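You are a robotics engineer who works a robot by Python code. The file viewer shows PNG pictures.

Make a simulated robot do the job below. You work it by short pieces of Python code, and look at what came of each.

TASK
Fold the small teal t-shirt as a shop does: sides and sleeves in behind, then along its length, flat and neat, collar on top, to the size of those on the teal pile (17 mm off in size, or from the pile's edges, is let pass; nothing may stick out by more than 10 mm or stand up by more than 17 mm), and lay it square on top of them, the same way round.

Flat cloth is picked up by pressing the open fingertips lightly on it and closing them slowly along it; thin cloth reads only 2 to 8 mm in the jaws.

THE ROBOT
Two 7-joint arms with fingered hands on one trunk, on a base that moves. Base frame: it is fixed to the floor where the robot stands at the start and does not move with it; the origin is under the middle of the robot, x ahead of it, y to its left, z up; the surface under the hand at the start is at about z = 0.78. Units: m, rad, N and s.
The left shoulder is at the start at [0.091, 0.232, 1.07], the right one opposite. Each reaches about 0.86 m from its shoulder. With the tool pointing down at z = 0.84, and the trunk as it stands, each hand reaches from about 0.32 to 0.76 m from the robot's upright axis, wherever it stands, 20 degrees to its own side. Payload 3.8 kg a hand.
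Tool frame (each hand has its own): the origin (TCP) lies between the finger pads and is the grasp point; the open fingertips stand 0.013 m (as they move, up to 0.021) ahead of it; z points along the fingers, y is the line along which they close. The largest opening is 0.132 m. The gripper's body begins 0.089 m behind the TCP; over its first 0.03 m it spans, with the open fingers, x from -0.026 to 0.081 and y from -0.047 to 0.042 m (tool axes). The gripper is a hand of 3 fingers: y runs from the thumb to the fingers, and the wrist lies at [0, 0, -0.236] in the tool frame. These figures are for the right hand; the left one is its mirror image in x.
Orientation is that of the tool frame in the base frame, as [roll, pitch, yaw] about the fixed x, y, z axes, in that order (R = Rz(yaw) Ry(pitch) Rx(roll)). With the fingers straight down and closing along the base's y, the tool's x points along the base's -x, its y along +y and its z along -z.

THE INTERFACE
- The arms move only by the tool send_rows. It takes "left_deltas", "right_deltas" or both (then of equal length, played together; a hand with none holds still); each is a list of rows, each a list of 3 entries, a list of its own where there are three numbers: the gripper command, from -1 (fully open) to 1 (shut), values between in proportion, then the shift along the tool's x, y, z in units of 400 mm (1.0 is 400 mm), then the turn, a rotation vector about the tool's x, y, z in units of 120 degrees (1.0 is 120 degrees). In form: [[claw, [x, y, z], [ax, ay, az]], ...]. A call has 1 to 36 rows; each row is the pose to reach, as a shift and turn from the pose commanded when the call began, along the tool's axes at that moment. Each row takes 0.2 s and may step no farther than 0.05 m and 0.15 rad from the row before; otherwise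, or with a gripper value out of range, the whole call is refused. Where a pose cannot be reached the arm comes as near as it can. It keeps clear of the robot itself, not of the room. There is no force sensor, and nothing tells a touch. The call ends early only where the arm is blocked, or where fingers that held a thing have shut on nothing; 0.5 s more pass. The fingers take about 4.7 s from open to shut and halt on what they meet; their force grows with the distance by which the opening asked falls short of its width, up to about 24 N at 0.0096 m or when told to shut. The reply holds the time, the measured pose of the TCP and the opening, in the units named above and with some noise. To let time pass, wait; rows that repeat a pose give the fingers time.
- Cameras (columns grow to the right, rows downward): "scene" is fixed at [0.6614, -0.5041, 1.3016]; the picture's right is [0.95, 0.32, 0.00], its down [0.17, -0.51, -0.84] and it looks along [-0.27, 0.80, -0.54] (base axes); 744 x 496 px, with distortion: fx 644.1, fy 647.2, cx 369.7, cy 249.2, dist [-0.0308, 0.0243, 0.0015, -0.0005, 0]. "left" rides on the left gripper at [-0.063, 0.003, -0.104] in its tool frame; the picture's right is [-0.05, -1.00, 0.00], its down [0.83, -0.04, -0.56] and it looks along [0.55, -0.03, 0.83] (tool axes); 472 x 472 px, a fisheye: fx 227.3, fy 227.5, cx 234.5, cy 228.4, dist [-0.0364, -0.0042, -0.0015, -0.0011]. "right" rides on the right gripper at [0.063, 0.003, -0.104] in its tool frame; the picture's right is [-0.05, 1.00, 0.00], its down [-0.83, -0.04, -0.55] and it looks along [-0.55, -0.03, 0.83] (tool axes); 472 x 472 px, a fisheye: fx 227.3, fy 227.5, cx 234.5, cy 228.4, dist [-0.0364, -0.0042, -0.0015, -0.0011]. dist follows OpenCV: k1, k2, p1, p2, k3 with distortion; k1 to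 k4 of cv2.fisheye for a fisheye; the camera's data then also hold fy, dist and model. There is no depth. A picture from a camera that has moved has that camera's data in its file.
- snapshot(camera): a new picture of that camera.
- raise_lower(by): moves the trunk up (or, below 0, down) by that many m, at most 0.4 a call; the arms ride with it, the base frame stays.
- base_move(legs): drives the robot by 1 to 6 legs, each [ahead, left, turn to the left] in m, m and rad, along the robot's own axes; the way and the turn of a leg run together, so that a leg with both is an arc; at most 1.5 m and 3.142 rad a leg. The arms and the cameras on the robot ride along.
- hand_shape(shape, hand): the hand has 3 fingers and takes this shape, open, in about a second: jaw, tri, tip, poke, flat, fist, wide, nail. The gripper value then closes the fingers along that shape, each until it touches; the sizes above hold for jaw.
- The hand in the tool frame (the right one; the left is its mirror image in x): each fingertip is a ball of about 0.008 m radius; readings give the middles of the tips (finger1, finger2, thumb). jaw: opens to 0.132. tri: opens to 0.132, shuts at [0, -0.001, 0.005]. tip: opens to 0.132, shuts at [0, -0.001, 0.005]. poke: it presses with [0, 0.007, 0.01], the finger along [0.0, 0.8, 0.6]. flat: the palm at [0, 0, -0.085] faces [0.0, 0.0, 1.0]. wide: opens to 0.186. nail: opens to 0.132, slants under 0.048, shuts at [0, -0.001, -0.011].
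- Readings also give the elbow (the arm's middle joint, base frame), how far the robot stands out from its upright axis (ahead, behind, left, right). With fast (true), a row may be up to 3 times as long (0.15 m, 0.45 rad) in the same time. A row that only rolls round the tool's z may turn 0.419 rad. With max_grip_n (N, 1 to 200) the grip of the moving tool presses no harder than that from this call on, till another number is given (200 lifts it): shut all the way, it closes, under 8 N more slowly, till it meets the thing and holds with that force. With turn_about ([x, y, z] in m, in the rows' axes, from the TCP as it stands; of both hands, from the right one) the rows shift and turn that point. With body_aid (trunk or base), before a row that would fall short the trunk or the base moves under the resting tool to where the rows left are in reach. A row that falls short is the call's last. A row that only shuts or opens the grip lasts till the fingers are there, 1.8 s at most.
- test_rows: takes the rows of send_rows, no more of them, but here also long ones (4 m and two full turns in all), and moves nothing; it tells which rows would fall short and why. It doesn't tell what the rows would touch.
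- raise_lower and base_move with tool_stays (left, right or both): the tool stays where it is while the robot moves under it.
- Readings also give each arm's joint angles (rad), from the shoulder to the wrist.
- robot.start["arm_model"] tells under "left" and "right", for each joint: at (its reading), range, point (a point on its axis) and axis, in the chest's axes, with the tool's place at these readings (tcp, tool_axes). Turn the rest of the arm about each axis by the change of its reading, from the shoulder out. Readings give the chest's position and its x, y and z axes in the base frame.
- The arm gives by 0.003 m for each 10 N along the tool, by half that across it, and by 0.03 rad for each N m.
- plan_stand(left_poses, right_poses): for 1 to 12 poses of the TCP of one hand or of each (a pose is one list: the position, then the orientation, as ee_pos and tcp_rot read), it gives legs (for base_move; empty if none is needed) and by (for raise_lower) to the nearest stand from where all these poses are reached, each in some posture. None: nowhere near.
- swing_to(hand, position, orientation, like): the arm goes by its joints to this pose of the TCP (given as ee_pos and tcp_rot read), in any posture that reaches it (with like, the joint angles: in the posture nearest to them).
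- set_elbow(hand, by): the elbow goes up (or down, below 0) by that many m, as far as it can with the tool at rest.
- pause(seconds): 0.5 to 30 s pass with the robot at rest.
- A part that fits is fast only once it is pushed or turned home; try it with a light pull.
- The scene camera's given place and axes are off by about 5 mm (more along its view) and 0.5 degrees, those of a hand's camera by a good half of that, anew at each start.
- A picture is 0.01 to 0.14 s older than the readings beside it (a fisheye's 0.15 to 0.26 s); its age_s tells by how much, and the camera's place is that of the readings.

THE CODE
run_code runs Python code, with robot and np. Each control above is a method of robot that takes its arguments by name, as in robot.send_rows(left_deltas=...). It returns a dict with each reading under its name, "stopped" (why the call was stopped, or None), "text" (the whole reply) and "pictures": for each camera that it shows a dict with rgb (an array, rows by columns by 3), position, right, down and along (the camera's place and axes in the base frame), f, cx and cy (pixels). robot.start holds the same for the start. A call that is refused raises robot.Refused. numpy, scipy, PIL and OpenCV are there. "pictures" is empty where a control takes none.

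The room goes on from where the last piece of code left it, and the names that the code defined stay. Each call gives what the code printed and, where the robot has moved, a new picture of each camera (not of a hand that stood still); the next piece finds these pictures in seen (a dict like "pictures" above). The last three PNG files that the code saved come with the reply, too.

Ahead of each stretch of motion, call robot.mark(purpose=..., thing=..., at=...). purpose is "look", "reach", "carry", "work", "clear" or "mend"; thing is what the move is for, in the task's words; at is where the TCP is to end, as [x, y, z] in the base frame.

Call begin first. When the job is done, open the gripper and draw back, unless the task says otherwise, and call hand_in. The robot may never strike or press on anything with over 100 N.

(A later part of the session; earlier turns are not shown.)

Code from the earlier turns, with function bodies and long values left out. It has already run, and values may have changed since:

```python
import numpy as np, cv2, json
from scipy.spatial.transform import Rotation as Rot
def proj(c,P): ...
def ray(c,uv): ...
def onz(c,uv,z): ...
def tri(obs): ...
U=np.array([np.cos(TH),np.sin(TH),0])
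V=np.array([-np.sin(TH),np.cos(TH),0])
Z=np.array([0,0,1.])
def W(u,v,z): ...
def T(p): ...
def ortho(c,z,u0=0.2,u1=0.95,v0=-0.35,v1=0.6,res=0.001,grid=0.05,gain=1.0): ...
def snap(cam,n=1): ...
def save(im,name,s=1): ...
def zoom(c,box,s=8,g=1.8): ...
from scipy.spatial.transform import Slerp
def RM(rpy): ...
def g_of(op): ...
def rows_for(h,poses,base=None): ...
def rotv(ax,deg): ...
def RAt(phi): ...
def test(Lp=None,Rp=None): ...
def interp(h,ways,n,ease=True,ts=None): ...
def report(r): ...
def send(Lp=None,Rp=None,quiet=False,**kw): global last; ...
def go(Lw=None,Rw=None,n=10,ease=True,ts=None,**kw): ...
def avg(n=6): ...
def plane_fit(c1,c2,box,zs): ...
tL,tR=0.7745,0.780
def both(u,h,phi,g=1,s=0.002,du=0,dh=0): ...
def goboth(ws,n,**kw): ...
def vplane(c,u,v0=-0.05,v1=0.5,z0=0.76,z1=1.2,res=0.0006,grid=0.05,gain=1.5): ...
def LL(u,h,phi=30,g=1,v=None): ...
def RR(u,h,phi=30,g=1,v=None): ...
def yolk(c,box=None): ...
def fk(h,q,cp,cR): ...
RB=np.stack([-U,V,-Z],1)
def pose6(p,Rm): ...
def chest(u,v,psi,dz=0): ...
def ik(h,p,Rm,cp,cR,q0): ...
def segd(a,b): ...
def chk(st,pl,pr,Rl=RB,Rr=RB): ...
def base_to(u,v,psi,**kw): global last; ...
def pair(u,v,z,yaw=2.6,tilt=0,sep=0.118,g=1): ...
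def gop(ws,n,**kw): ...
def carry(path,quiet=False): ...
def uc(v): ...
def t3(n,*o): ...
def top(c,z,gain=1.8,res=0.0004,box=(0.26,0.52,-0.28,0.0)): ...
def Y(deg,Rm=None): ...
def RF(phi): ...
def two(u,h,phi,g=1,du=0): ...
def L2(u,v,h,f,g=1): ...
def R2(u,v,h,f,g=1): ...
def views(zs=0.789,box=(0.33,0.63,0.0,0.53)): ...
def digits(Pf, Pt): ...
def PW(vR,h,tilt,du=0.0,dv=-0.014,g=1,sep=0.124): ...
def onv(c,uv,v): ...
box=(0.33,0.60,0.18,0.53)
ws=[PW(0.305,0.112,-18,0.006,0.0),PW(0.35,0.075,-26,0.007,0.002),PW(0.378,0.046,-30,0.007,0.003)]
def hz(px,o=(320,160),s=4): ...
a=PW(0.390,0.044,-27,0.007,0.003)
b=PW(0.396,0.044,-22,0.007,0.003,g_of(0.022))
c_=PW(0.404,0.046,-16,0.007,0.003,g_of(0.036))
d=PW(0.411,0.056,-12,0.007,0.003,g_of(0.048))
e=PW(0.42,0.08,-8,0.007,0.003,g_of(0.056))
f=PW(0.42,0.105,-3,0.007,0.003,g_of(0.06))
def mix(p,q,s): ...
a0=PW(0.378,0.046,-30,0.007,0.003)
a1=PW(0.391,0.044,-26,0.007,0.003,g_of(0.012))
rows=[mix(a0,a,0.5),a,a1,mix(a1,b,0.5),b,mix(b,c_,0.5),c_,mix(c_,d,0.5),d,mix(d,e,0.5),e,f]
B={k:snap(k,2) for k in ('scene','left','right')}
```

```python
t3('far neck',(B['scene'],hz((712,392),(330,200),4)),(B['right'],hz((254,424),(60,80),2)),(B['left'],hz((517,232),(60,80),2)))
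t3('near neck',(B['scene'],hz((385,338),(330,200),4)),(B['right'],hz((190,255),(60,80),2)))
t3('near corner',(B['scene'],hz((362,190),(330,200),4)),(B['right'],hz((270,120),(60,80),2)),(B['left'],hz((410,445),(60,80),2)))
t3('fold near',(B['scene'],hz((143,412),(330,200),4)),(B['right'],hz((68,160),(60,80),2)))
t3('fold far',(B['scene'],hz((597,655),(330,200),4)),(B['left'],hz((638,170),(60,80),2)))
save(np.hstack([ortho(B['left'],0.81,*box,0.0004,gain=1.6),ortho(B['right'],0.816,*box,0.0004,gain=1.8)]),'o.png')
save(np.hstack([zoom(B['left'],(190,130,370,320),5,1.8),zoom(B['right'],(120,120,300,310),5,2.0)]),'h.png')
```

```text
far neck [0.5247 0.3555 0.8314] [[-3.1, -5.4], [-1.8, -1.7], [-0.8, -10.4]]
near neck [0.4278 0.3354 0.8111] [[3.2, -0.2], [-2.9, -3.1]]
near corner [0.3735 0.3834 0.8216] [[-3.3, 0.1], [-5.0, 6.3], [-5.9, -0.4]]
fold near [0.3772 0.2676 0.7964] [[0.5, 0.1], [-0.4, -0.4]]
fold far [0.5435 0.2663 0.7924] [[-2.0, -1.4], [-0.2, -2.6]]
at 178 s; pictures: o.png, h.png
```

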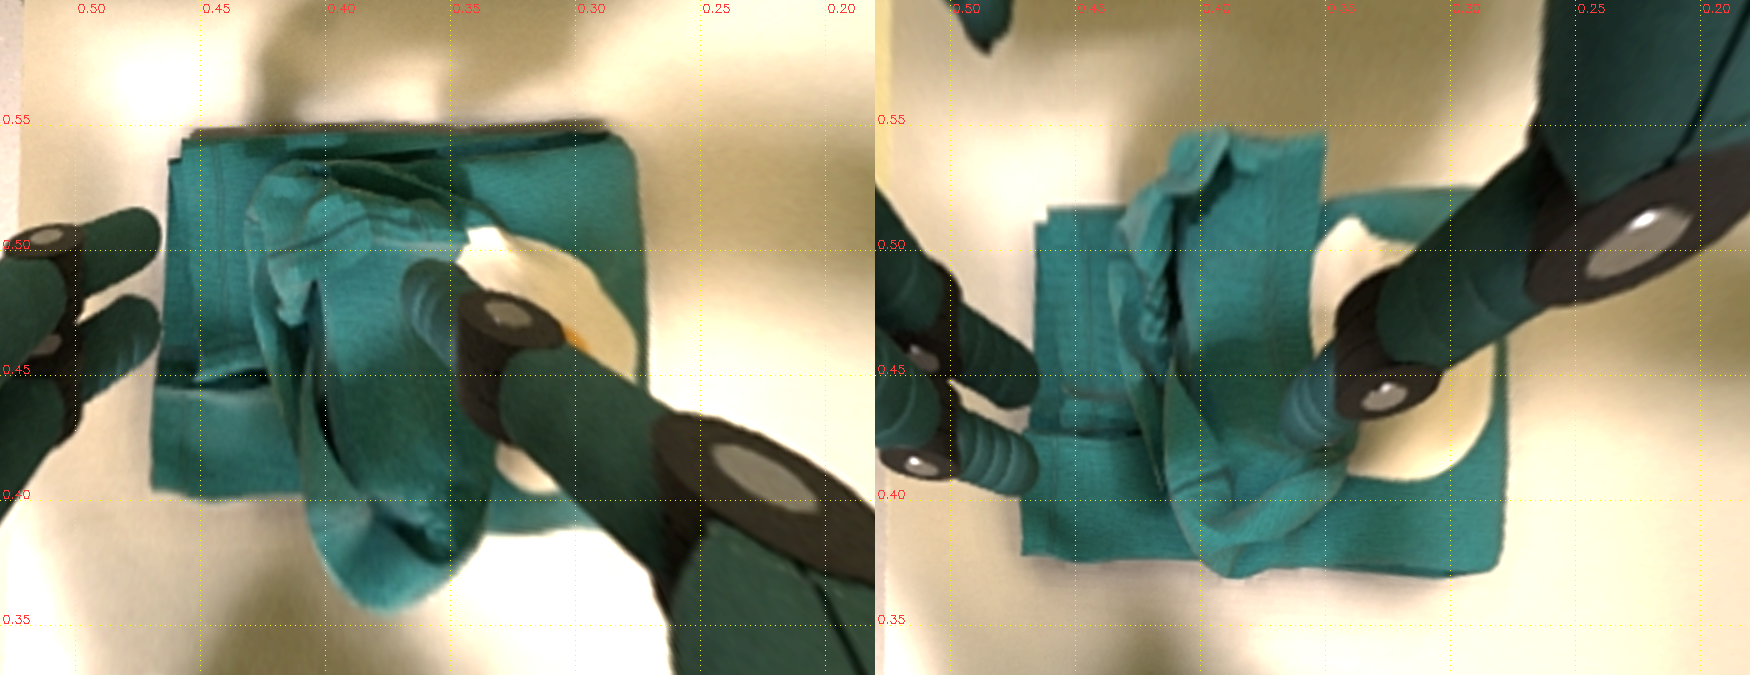

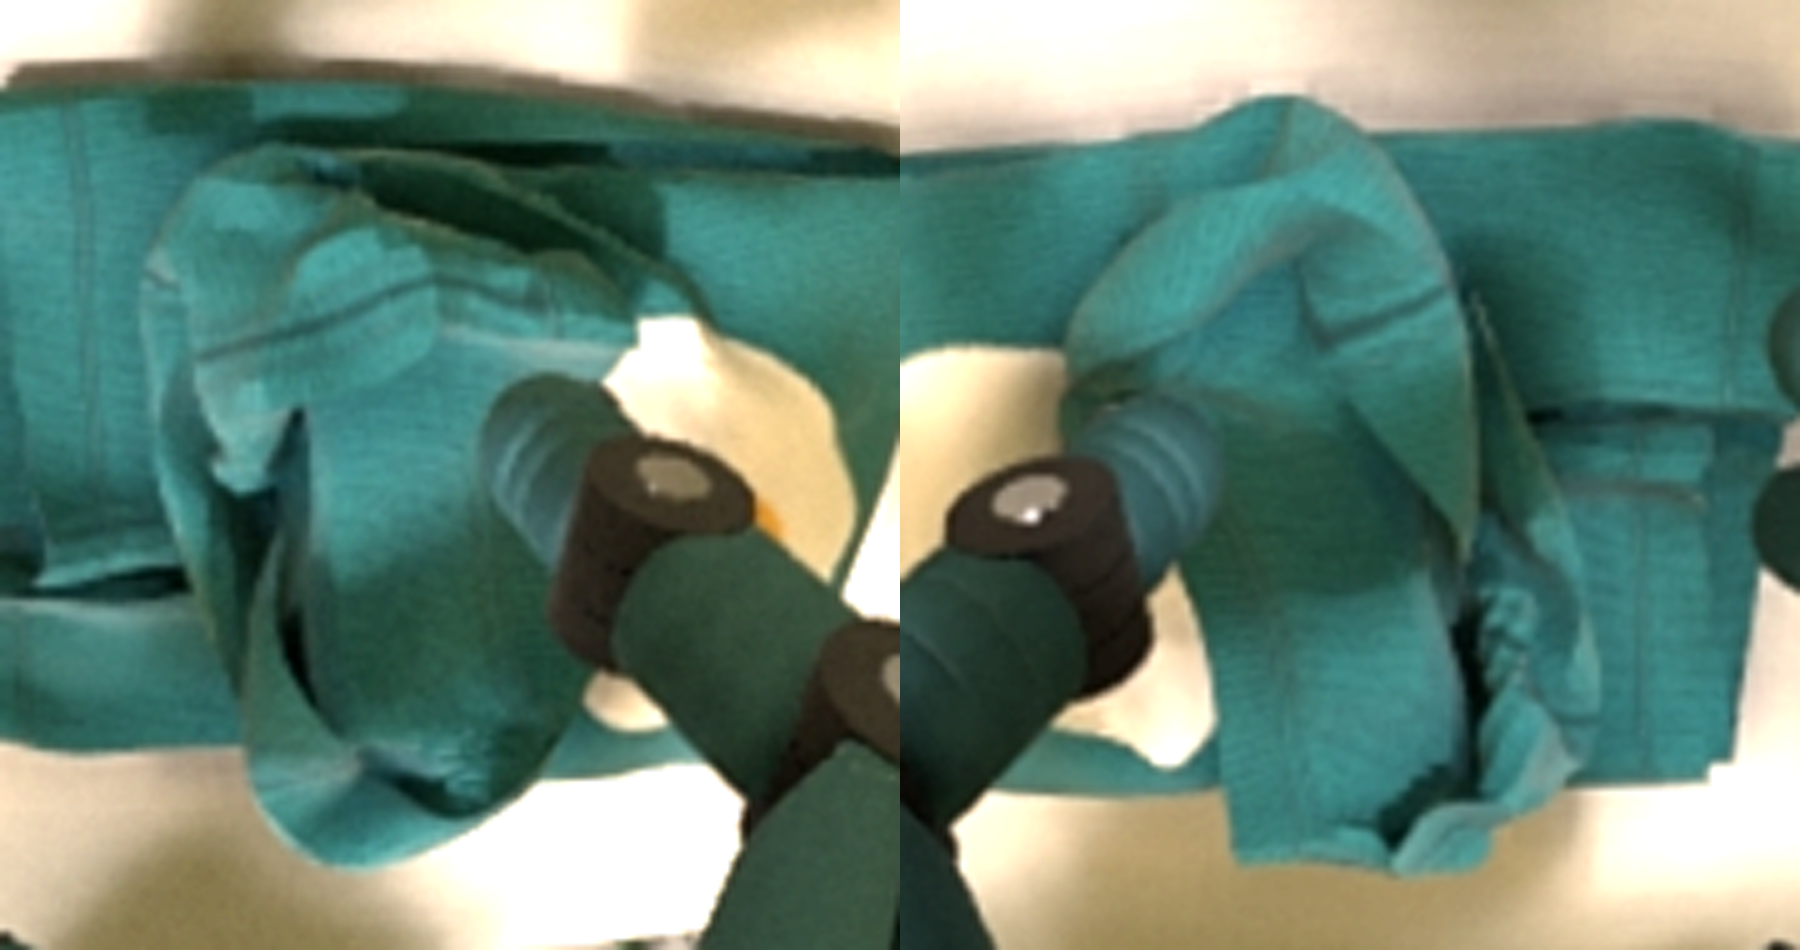

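```python
uL,uR=0.517,0.398
def DG(vt,ht,vf,hf,uL=0.517,uR=0.398):
    return digits((uL,vf,tL+hf),(uL,vt,tL+ht)),digits((uR,vf,tR+hf),(uR,vt,tR+ht))
print(np.round(DG(0.28,0.016,0.31,0.021)[0][1]-RB,2))
w1=PW(0.35,0.10,2,0.004,0,g_of(0.04),0.12)
w2=DG(0.272,0.066,0.304,0.072)
w3=DG(0.280,0.0165,0.310,0.022)
robot.mark(purpose='reach',thing='fold end of the small teal t-shirt',at=w3[1][0].tolist())
r=gop([w1,w2,w3],14,ts=[0.3,0.65,1])
B={k:snap(k,2) for k in ('scene','left','right')}
save(zoom(B['scene'],(330,200,590,400),4,1.8),'z.png')
```

```text
[[-0.   -0.01  0.07]
 [-0.   -0.02  0.18]
 [ 0.    0.2   0.02]]
t 181.8 stopped None
left uvz [0.5167 0.2927 0.7999] err mm [-0.3 -1.2  1.8] rot err [-0.004 -0.     0.   ] open 0.016
   tips [[-0.0119, 0.0162, 0.0046], [0.0122, 0.0165, 0.0047], [-0.0005, -0.0154, 0.0043]] tip z [0.7988 0.7987 0.7925]
right uvz [0.3981 0.2937 0.8057] err mm [ 0.1 -0.2  2.1] rot err [0.001 0.002 0.   ] open 0.0154
   tips [[0.0117, 0.015, 0.0049], [-0.0111, 0.0151, 0.005], [0.0, -0.0154, 0.0039]] tip z [0.8041 0.804  0.7986]
at 182 s; pictures: scene, right, left, z.png
```

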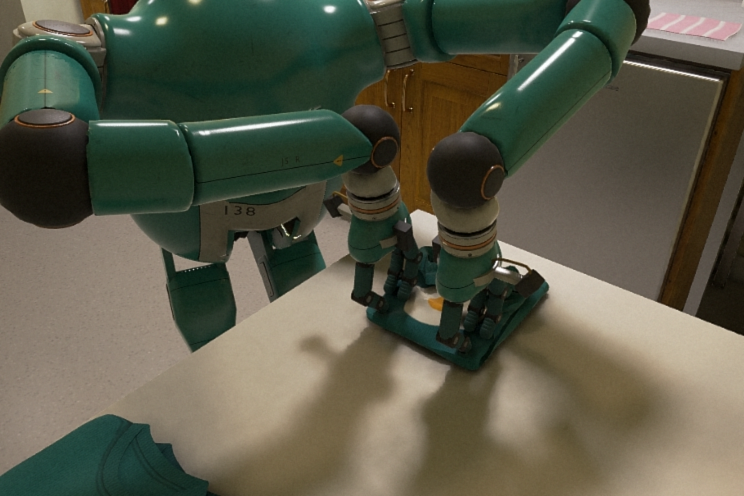

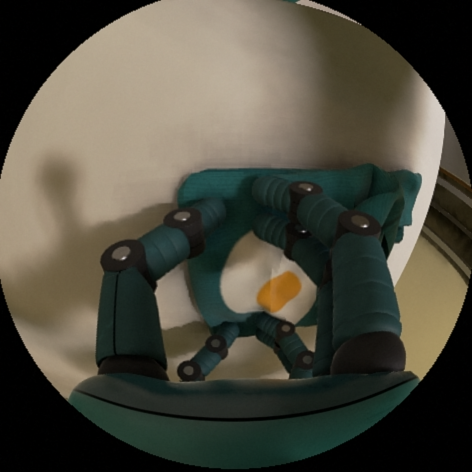

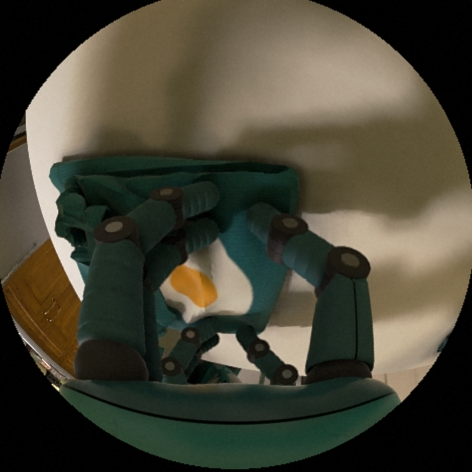

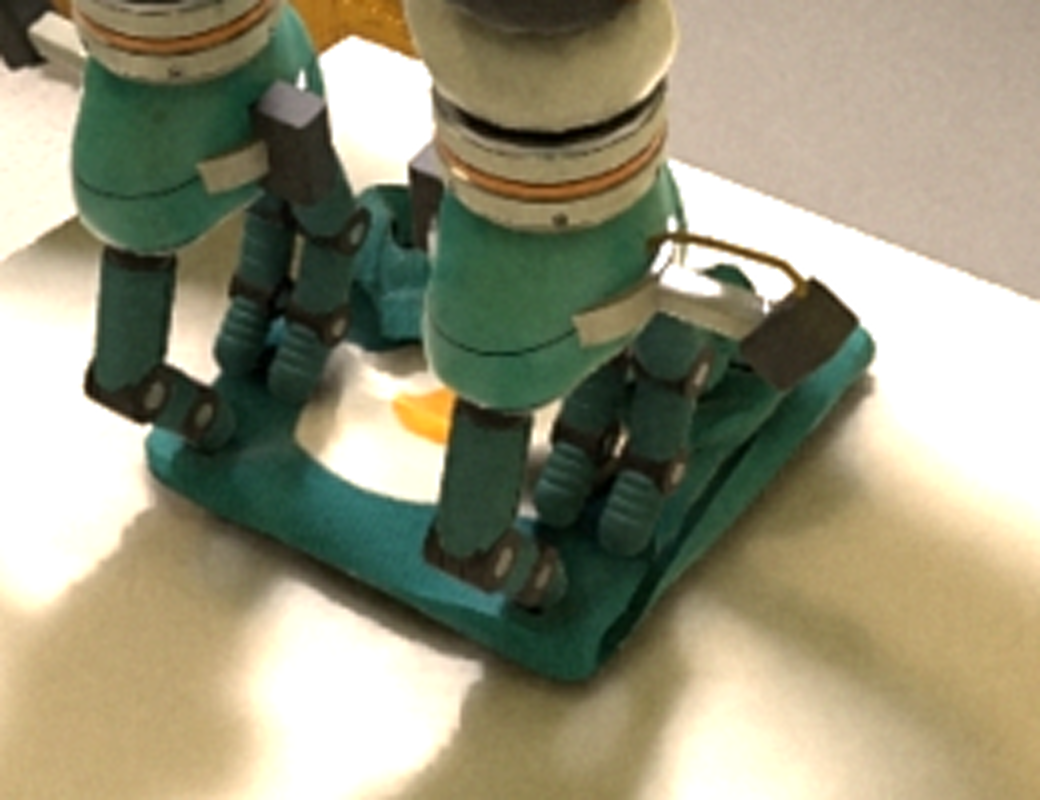

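```python
rows=[DG(0.280,0.0165,vf,0.022) for vf in np.linspace(0.314,0.427,25)]
robot.mark(purpose='work',thing='smooth out the collar end of the small teal t-shirt',at=rows[-1][1][0].tolist())
r=send([x[0] for x in rows],[x[1] for x in rows])
B={k:snap(k,2) for k in ('scene','left','right')}
save(np.hstack([zoom(B['left'],(40,110,400,350),2.5,1.8),zoom(B['right'],(70,110,430,350),2.5,2.0)]),'h.png')
save(zoom(B['scene'],(330,200,590,400),4,1.8),'z.png')
```

```text
t 187.4 stopped None
left uvz [0.5166 0.3535 0.7979] err mm [-0.4  0.2 -0.3] rot err [ 0.001 -0.    -0.002] open 0.1306
   tips [[-0.0123, 0.0932, -0.0057], [0.0121, 0.0736, 0.0053], [0.0004, -0.0782, 0.0022]] tip z [0.8078 0.796  0.7921]
right uvz [0.3982 0.3535 0.8043] err mm [0.2 0.3 0.6] rot err [ 0.002 -0.    -0.004] open 0.1312
   tips [[0.0122, 0.0741, 0.0054], [-0.0123, 0.0753, 0.0046], [0.0007, -0.075, 0.0038]] tip z [0.8024 0.8032 0.797 ]
at 188 s; pictures: scene, right, left, h.png, z.png
```

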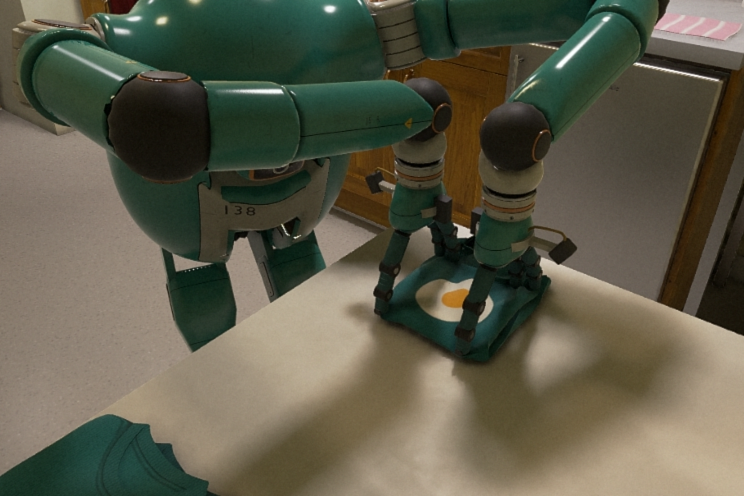

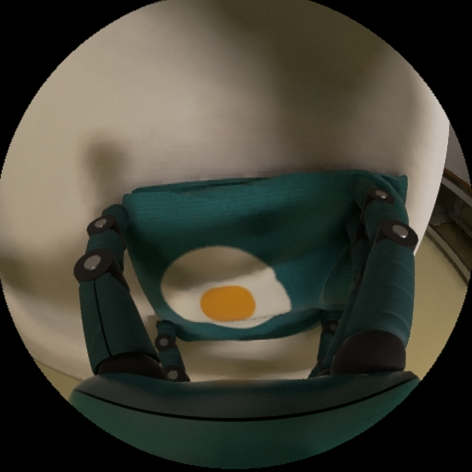

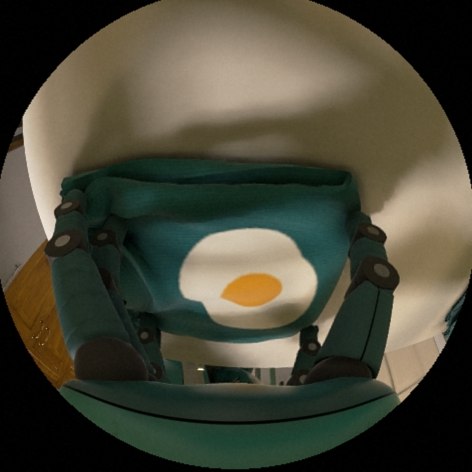

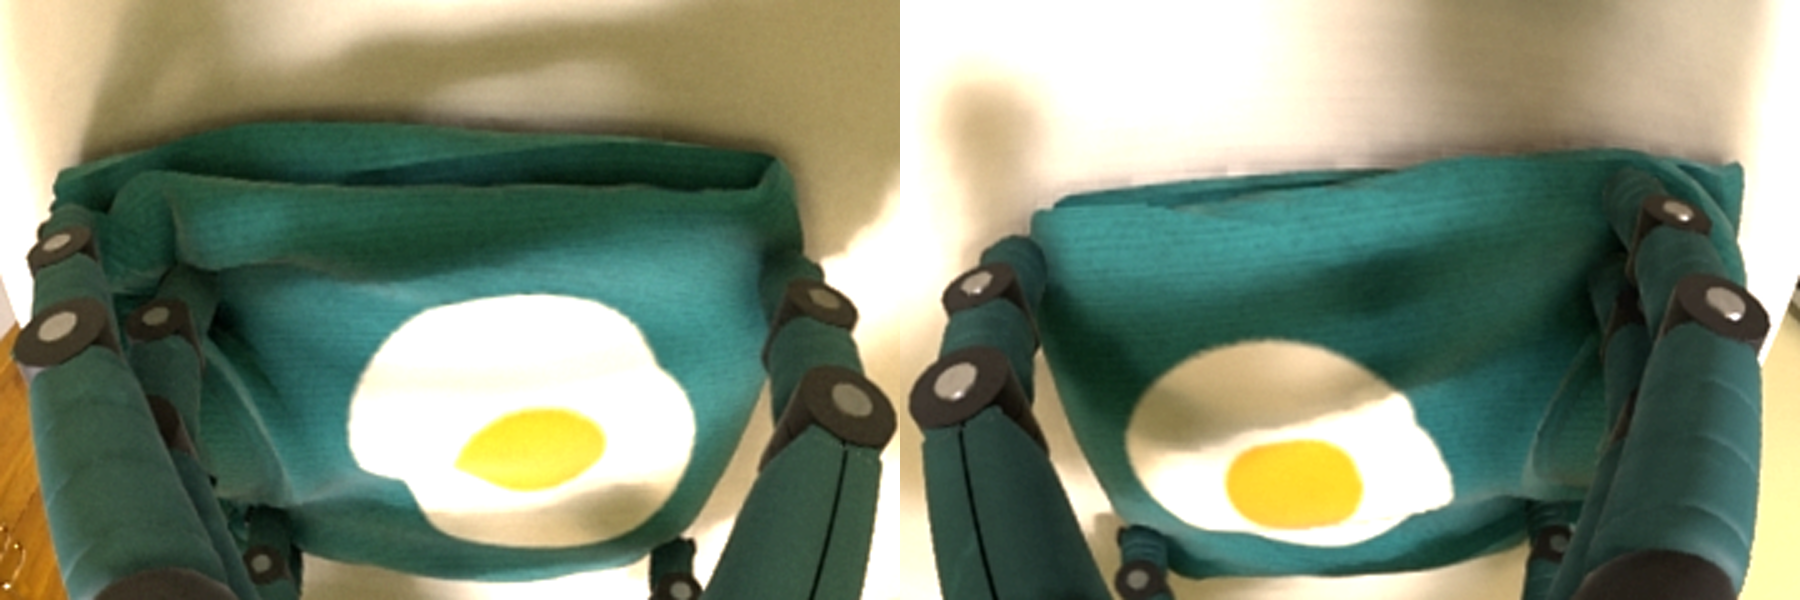

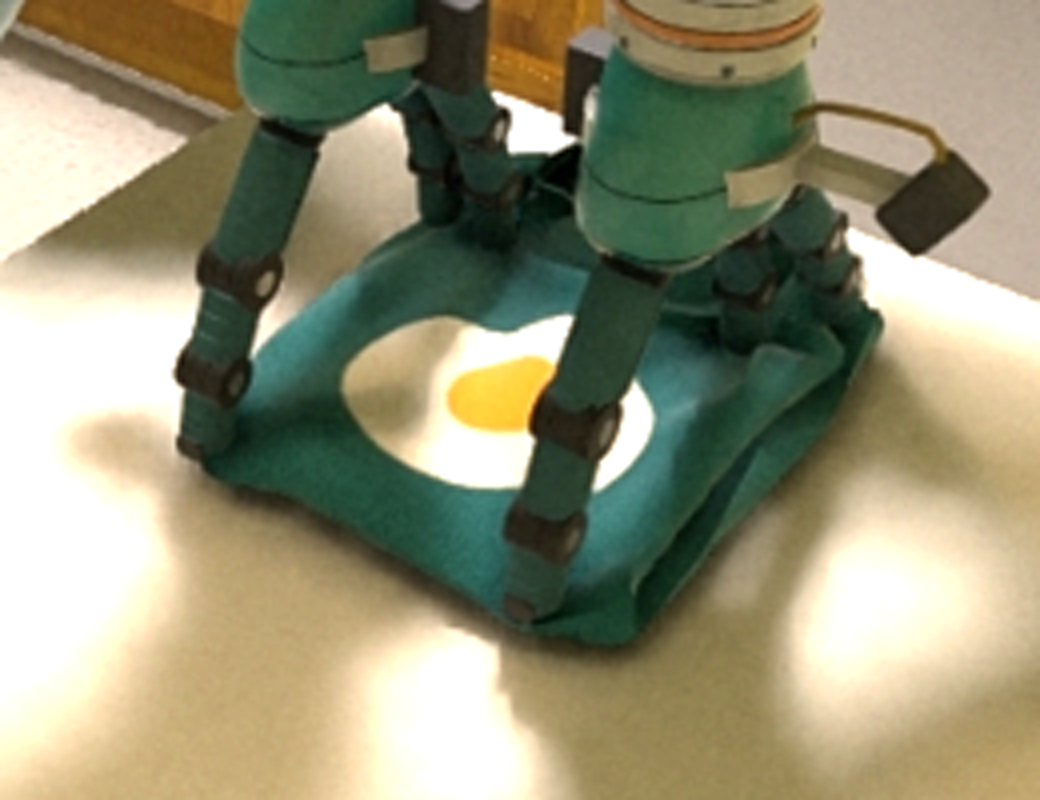

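```python
box=(0.33,0.60,0.22,0.55)
save(np.hstack([ortho(B['left'],0.788,*box,0.0004,gain=1.6),ortho(B['right'],0.794,*box,0.0004,gain=1.8)]),'o.png')
save(ortho(B['scene'],0.795,*box,0.0004,gain=1.6),'o1.png')
t3('yolk',(B['scene'],yolk(B['scene'])),(B['left'],yolk(B['left'],(150,230,330,350))),(B['right'],yolk(B['right'],(150,230,330,350))))
t3('far hem',(B['scene'],hz((882,318),(330,200),4)),(B['left'],hz((58,178),(40,110),2.5)))
t3('fold far',(B['scene'],hz((632,630),(330,200),4)),(B['left'],hz((778,157),(40,110),2.5)))
```

```text
yolk [0.4676 0.3405 0.805 ] [[2.6, -0.4], [-2.9, 2.0], [-5.4, -2.6]]
far hem [0.5357 0.4718 0.7918] [[0.0, -0.0], [-0.0, -0.0]]
fold far [0.5459 0.2882 0.7856] [[0.2, 0.1], [0.0, 0.4]]
at 188 s; pictures: o.png, o1.png
```

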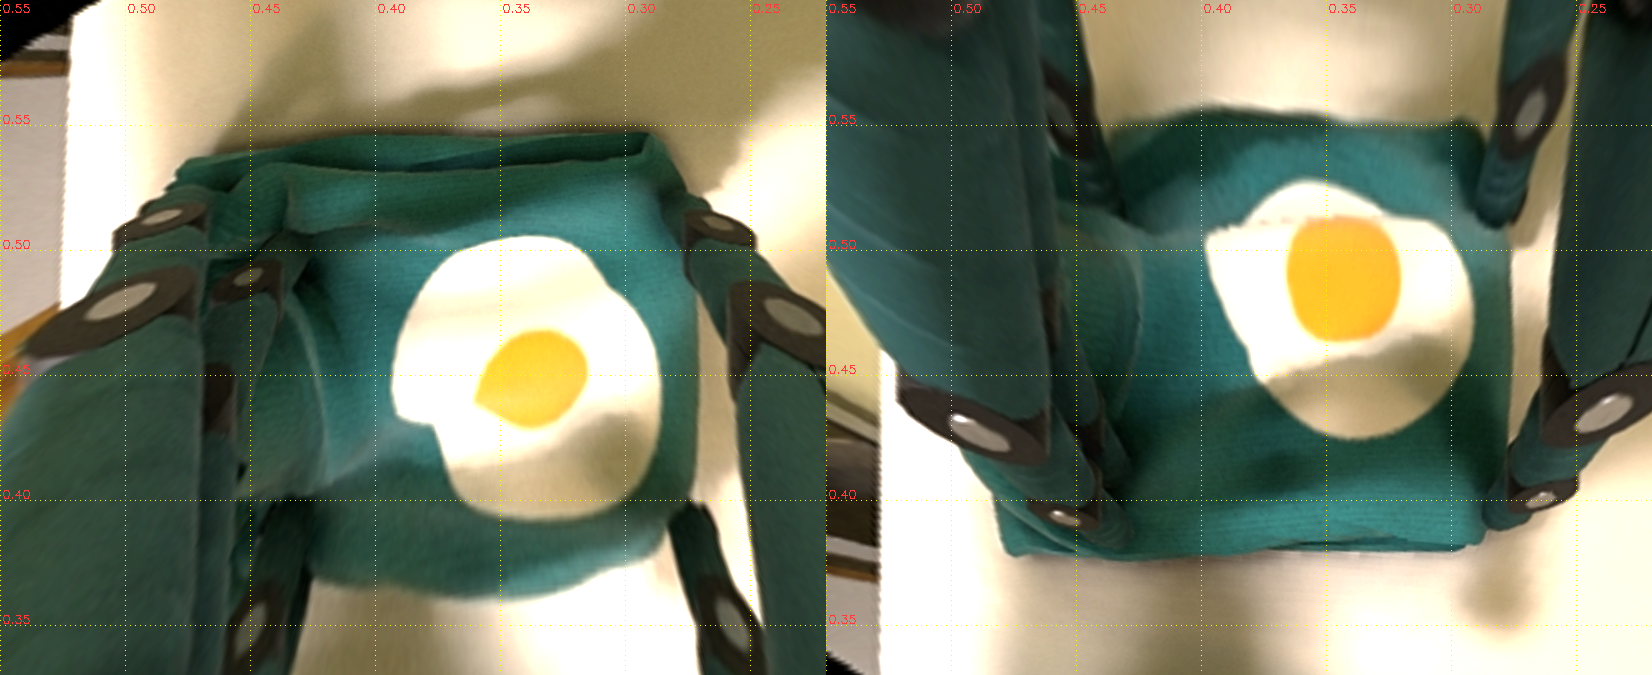

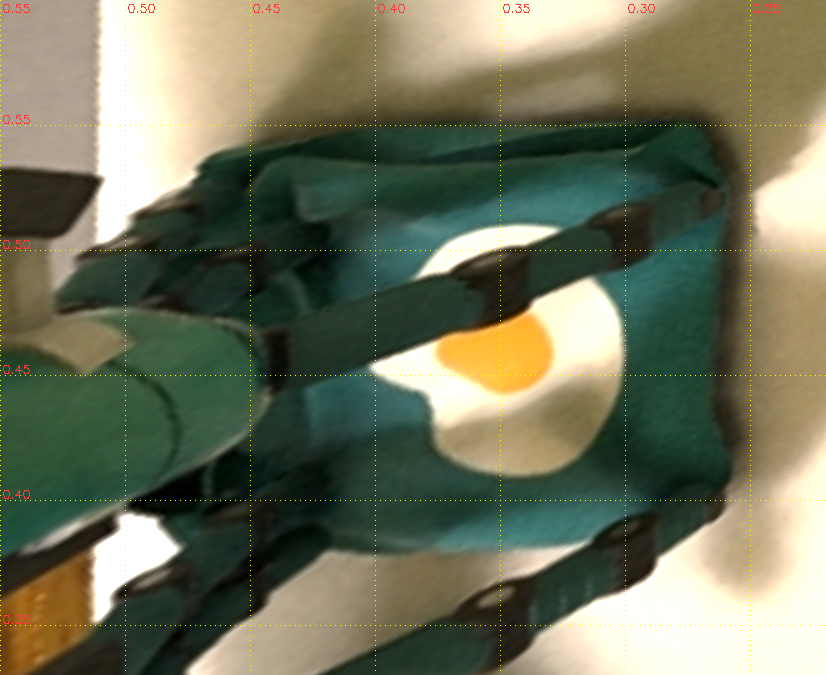

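```python
s0=DG(0.280,0.0165,0.427,0.022)
def sh(w,du,dv,dz,op=None): return tuple((x[0]+du*U+dv*V+dz*Z,x[1],x[2] if op is None else g_of(op)) for x in w)
w1=sh(s0,0,-0.002,0.022); w2=sh(s0,0,0.01,0.06,0.11); w3=PW(0.385,0.10,3,0.0035,0,g_of(0.085),0.119)
robot.mark(purpose='reach',thing='collar end of the small teal t-shirt',at=w3[1][0].tolist())
r=gop([w1,w2,w3],10,ts=[0.25,0.6,1])
B={k:snap(k,3) for k in ('scene','left','right')}
save(np.hstack([zoom(B['left'],(90,110,370,330),3,1.8),zoom(B['right'],(100,110,380,330),3,2.0)]),'h.png')
save(zoom(B['scene'],(350,210,590,390),5,1.8),'z.png')
```

```text
t 190.1 stopped None
left uvz [0.5162 0.3849 0.8743] err mm [-0.8 -0.1 -0.2] rot err [-0.002  0.005 -0.002] open 0.0902
   tips [[-0.0118, 0.0508, 0.0046], [0.0127, 0.0515, 0.0047], [-0.0001, -0.0544, 0.004]] tip z [0.8722 0.8723 0.8676]
right uvz [0.3979 0.3854 0.8806] err mm [-0.1  0.4  0.6] rot err [-0.007  0.    -0.004] open 0.0886
   tips [[0.0124, 0.0512, 0.0055], [-0.0119, 0.0512, 0.0049], [-0.0001, -0.0527, 0.003]] tip z [0.8774 0.878  0.8752]
at 190 s; pictures: scene, right, left, h.png, z.png
```

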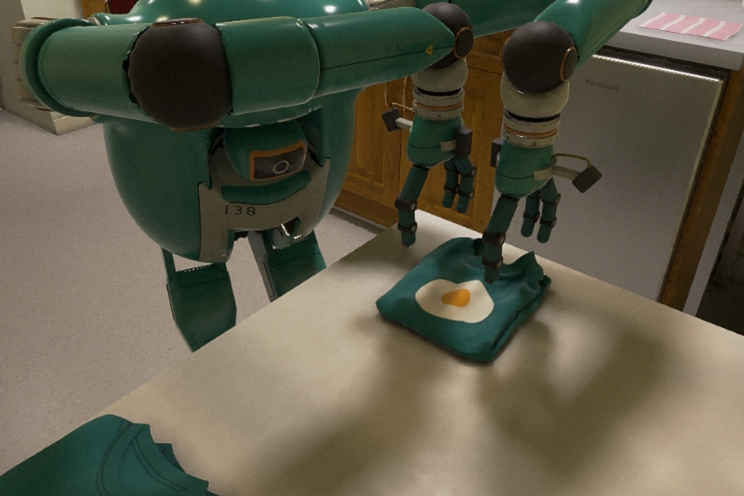

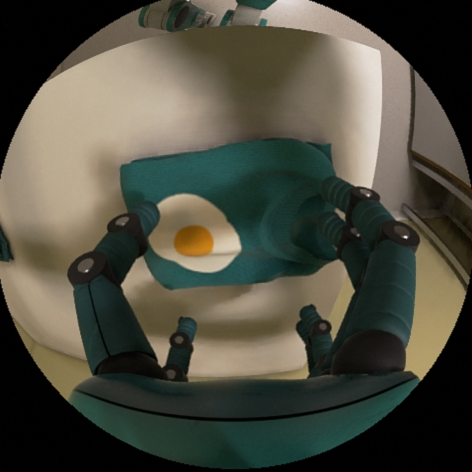

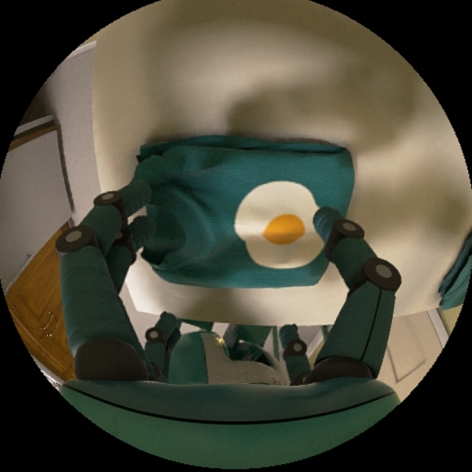

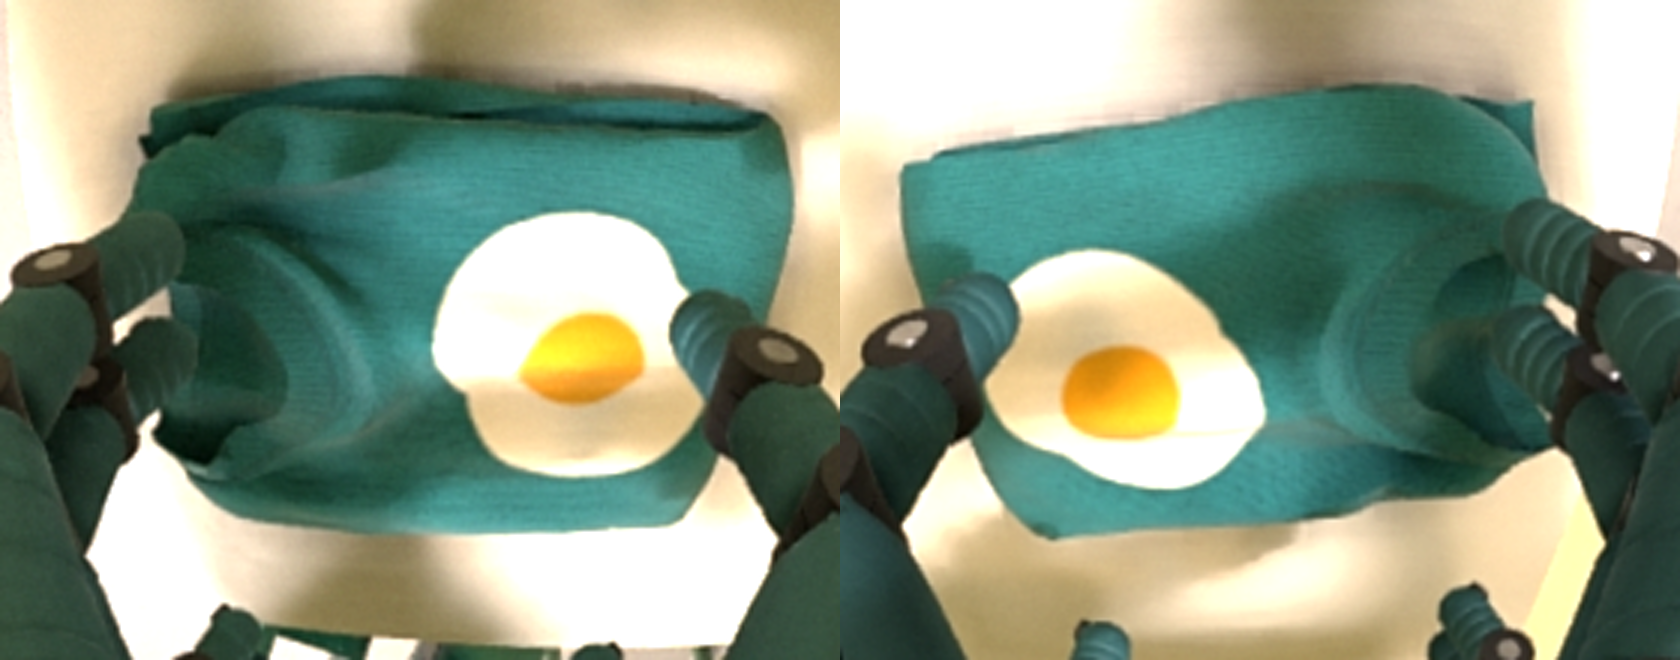

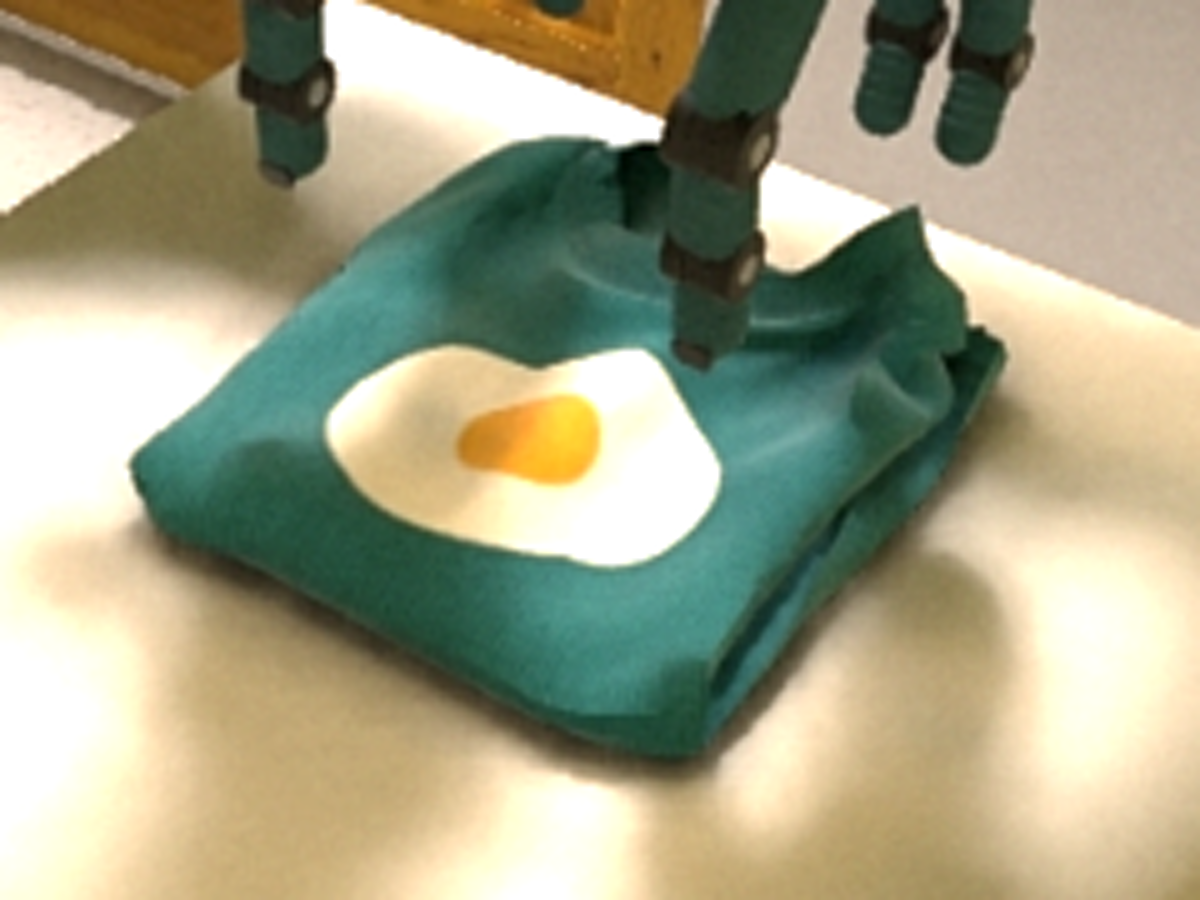

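```python
S_=lambda p:(B['scene'],hz(p,(350,210),5)); L_=lambda p:(B['left'],hz(p,(90,110),3)); R_=lambda p:(B['right'],hz((p[0]-840,p[1]),(100,110),3))
t3('yolk',(B['scene'],yolk(B['scene'])),(B['left'],yolk(B['left'],(230,190,330,270))),(B['right'],yolk(B['right'],(150,200,250,290))))
t3('near neck',S_((612,147)),L_((212,472)))
t3('white tip',S_((645,350)),L_((433,345)),R_((1265,415)))
t3('fold near',S_((132,465)),R_((902,170)))
t3('fold far',S_((712,660)),L_((765,122)))
t3('hem far',S_((1005,345)),L_((150,106)))
for h in (0.03,0.04,0.05,0.06): print(h,np.round(T(onz(B['scene'],S_((917,207))[1],tR+h)).reshape(-1),3))
save(np.hstack([ortho(B['left'],0.798,*box,0.0004,gain=1.6),ortho(B['right'],0.804,*box,0.0004,gain=1.8)]),'o.png')
```

```text
yolk [0.4062 0.3464 0.9186] [[64.3, 67.6], [-9.7, 145.5], [-40.6, 42.5]]
near neck [0.4151 0.4611 0.8149] [[-0.2, -0.6], [0.2, -0.9]]
white tip [0.4727 0.3878 0.8116] [[1.2, -1.6], [-1.7, -1.3], [-3.5, -1.7]]
fold near [0.3844 0.2814 0.7917] [[0.8, 0.1], [-0.8, -0.7]]
fold far [0.5454 0.2979 0.8018] [[1.0, 0.5], [0.1, 1.5]]
hem far [0.5356 0.4759 0.7901] [[0.6, 0.1], [0.2, 0.7]]
0.03 [0.496 0.494 0.81 ]
0.04 [0.502 0.479 0.82 ]
0.05 [0.508 0.464 0.83 ]
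0.06 [0.514 0.449 0.84 ]
at 190 s; pictures: o.png
```

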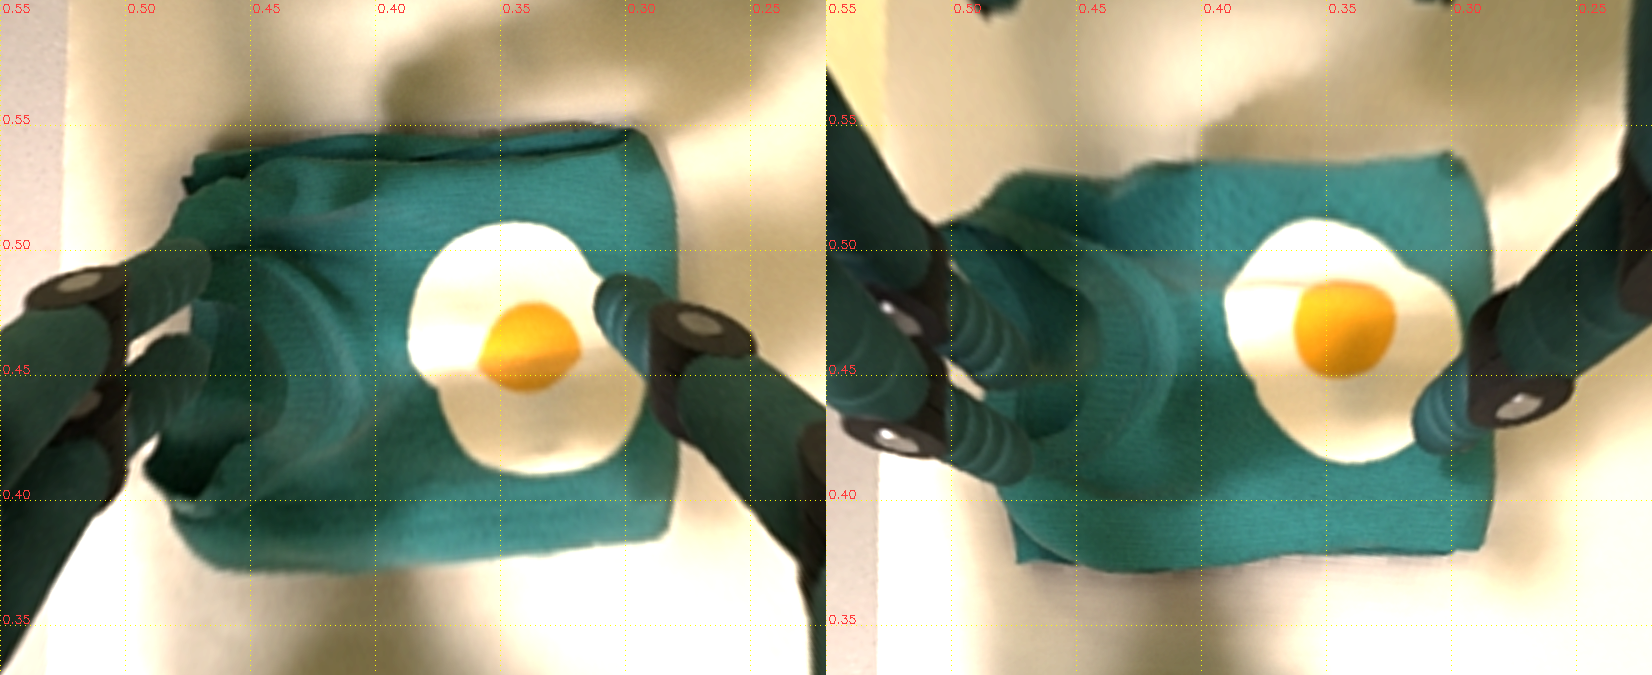

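```python
def DG2(vt,htL,htR,vf,hfL,hfR,uL=0.517,uR=0.399):
    return digits((uL,vf,tL+hfL),(uL,vt,tL+htL)),digits((uR,vf,tR+hfR),(uR,vt,tR+htR))
w1=DG2(0.352,0.06,0.06,0.418,0.066,0.066)
w2=DG2(0.358,0.0165,0.018,0.412,0.025,0.027)
robot.mark(purpose='work',thing='smooth out the shoulders of the small teal t-shirt',at=w2[1][0].tolist())
r=gop([w1,w2],10,ts=[0.6,1])
```

```text
t 192.6 stopped None
left uvz [0.5166 0.3827 0.8005] err mm [-0.4 -1.4  0.8] rot err [ 0.     0.002 -0.004] open 0.0358
   tips [[-0.0124, 0.0241, 0.0045], [0.0122, 0.0263, 0.0056], [0.0003, -0.0231, 0.0035]] tip z [0.8002 0.7996 0.793 ]
right uvz [0.3992 0.3838 0.808 ] err mm [ 0.2 -0.3  1.1] rot err [ 0.     0.002 -0.004] open 0.0358
   tips [[0.0118, 0.0251, 0.0051], [-0.0119, 0.0249, 0.0042], [0.0004, -0.0253, 0.0031]] tip z [0.8076 0.8084 0.8003]
at 193 s; pictures: scene, right, left
```

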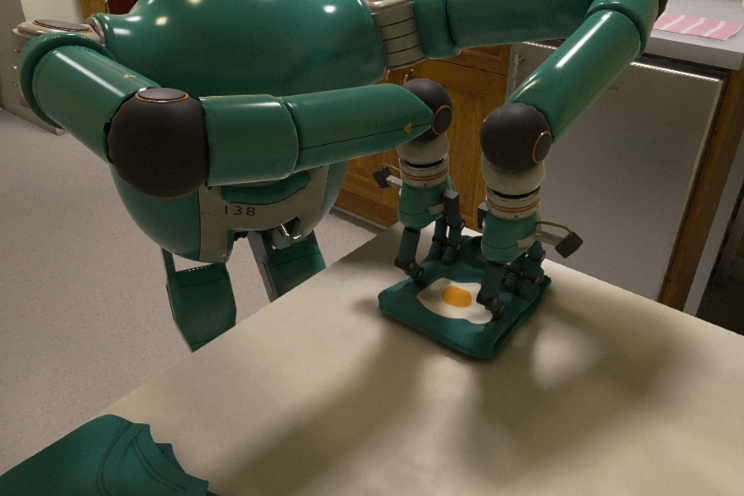

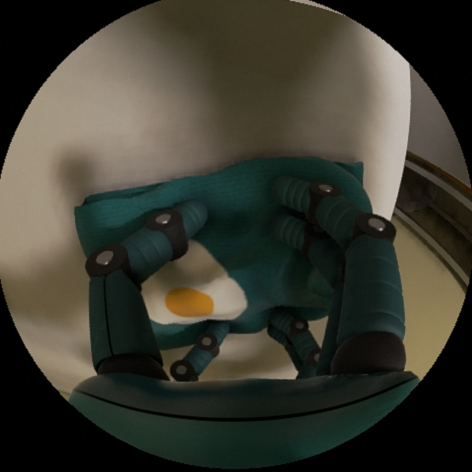

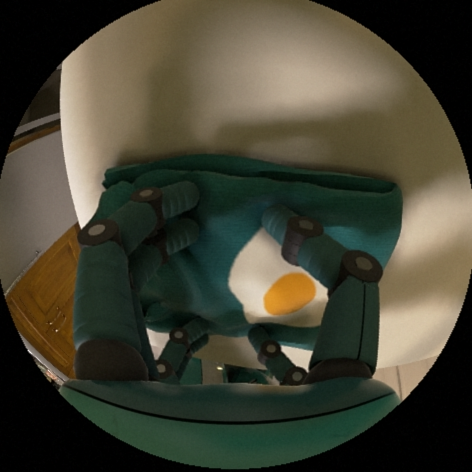

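```python
vs=np.linspace(0.413,0.492,18)
rows=[DG2(0.358,0.015,0.0165,vf,np.interp(vf,[0.41,0.465,0.492],[0.0245,0.0245,0.017]),np.interp(vf,[0.41,0.465,0.492],[0.0255,0.0255,0.017])) for vf in vs]
r=send([x[0] for x in rows],[x[1] for x in rows])
B={k:snap(k,2) for k in ('scene','left','right')}
save(np.hstack([zoom(B['left'],(40,110,400,350),2.5,1.8),zoom(B['right'],(70,110,430,350),2.5,2.0)]),'h.png')
save(zoom(B['scene'],(350,210,590,390),5,1.8),'z.png')
```

```text
t 197.2 stopped None
left uvz [0.5164 0.4243 0.7962] err mm [-0.6 -0.6  1.2] rot err [-0.002  0.002  0.003] open 0.1229
   tips [[-0.0121, 0.0708, 0.0044], [0.0124, 0.0679, 0.0044], [0.0001, -0.0746, 0.0033]] tip z [0.7932 0.7932 0.7914]
right uvz [0.3987 0.4245 0.8014] err mm [-0.3 -0.4  0.2] rot err [-0.003 -0.002  0.   ] open 0.1178
   tips [[0.0122, 0.0669, 0.0048], [-0.0118, 0.0671, 0.0052], [-0.0007, -0.0716, 0.0025]] tip z [0.7972 0.7968 0.7983]
at 198 s; pictures: scene, right, left, h.png, z.png
```

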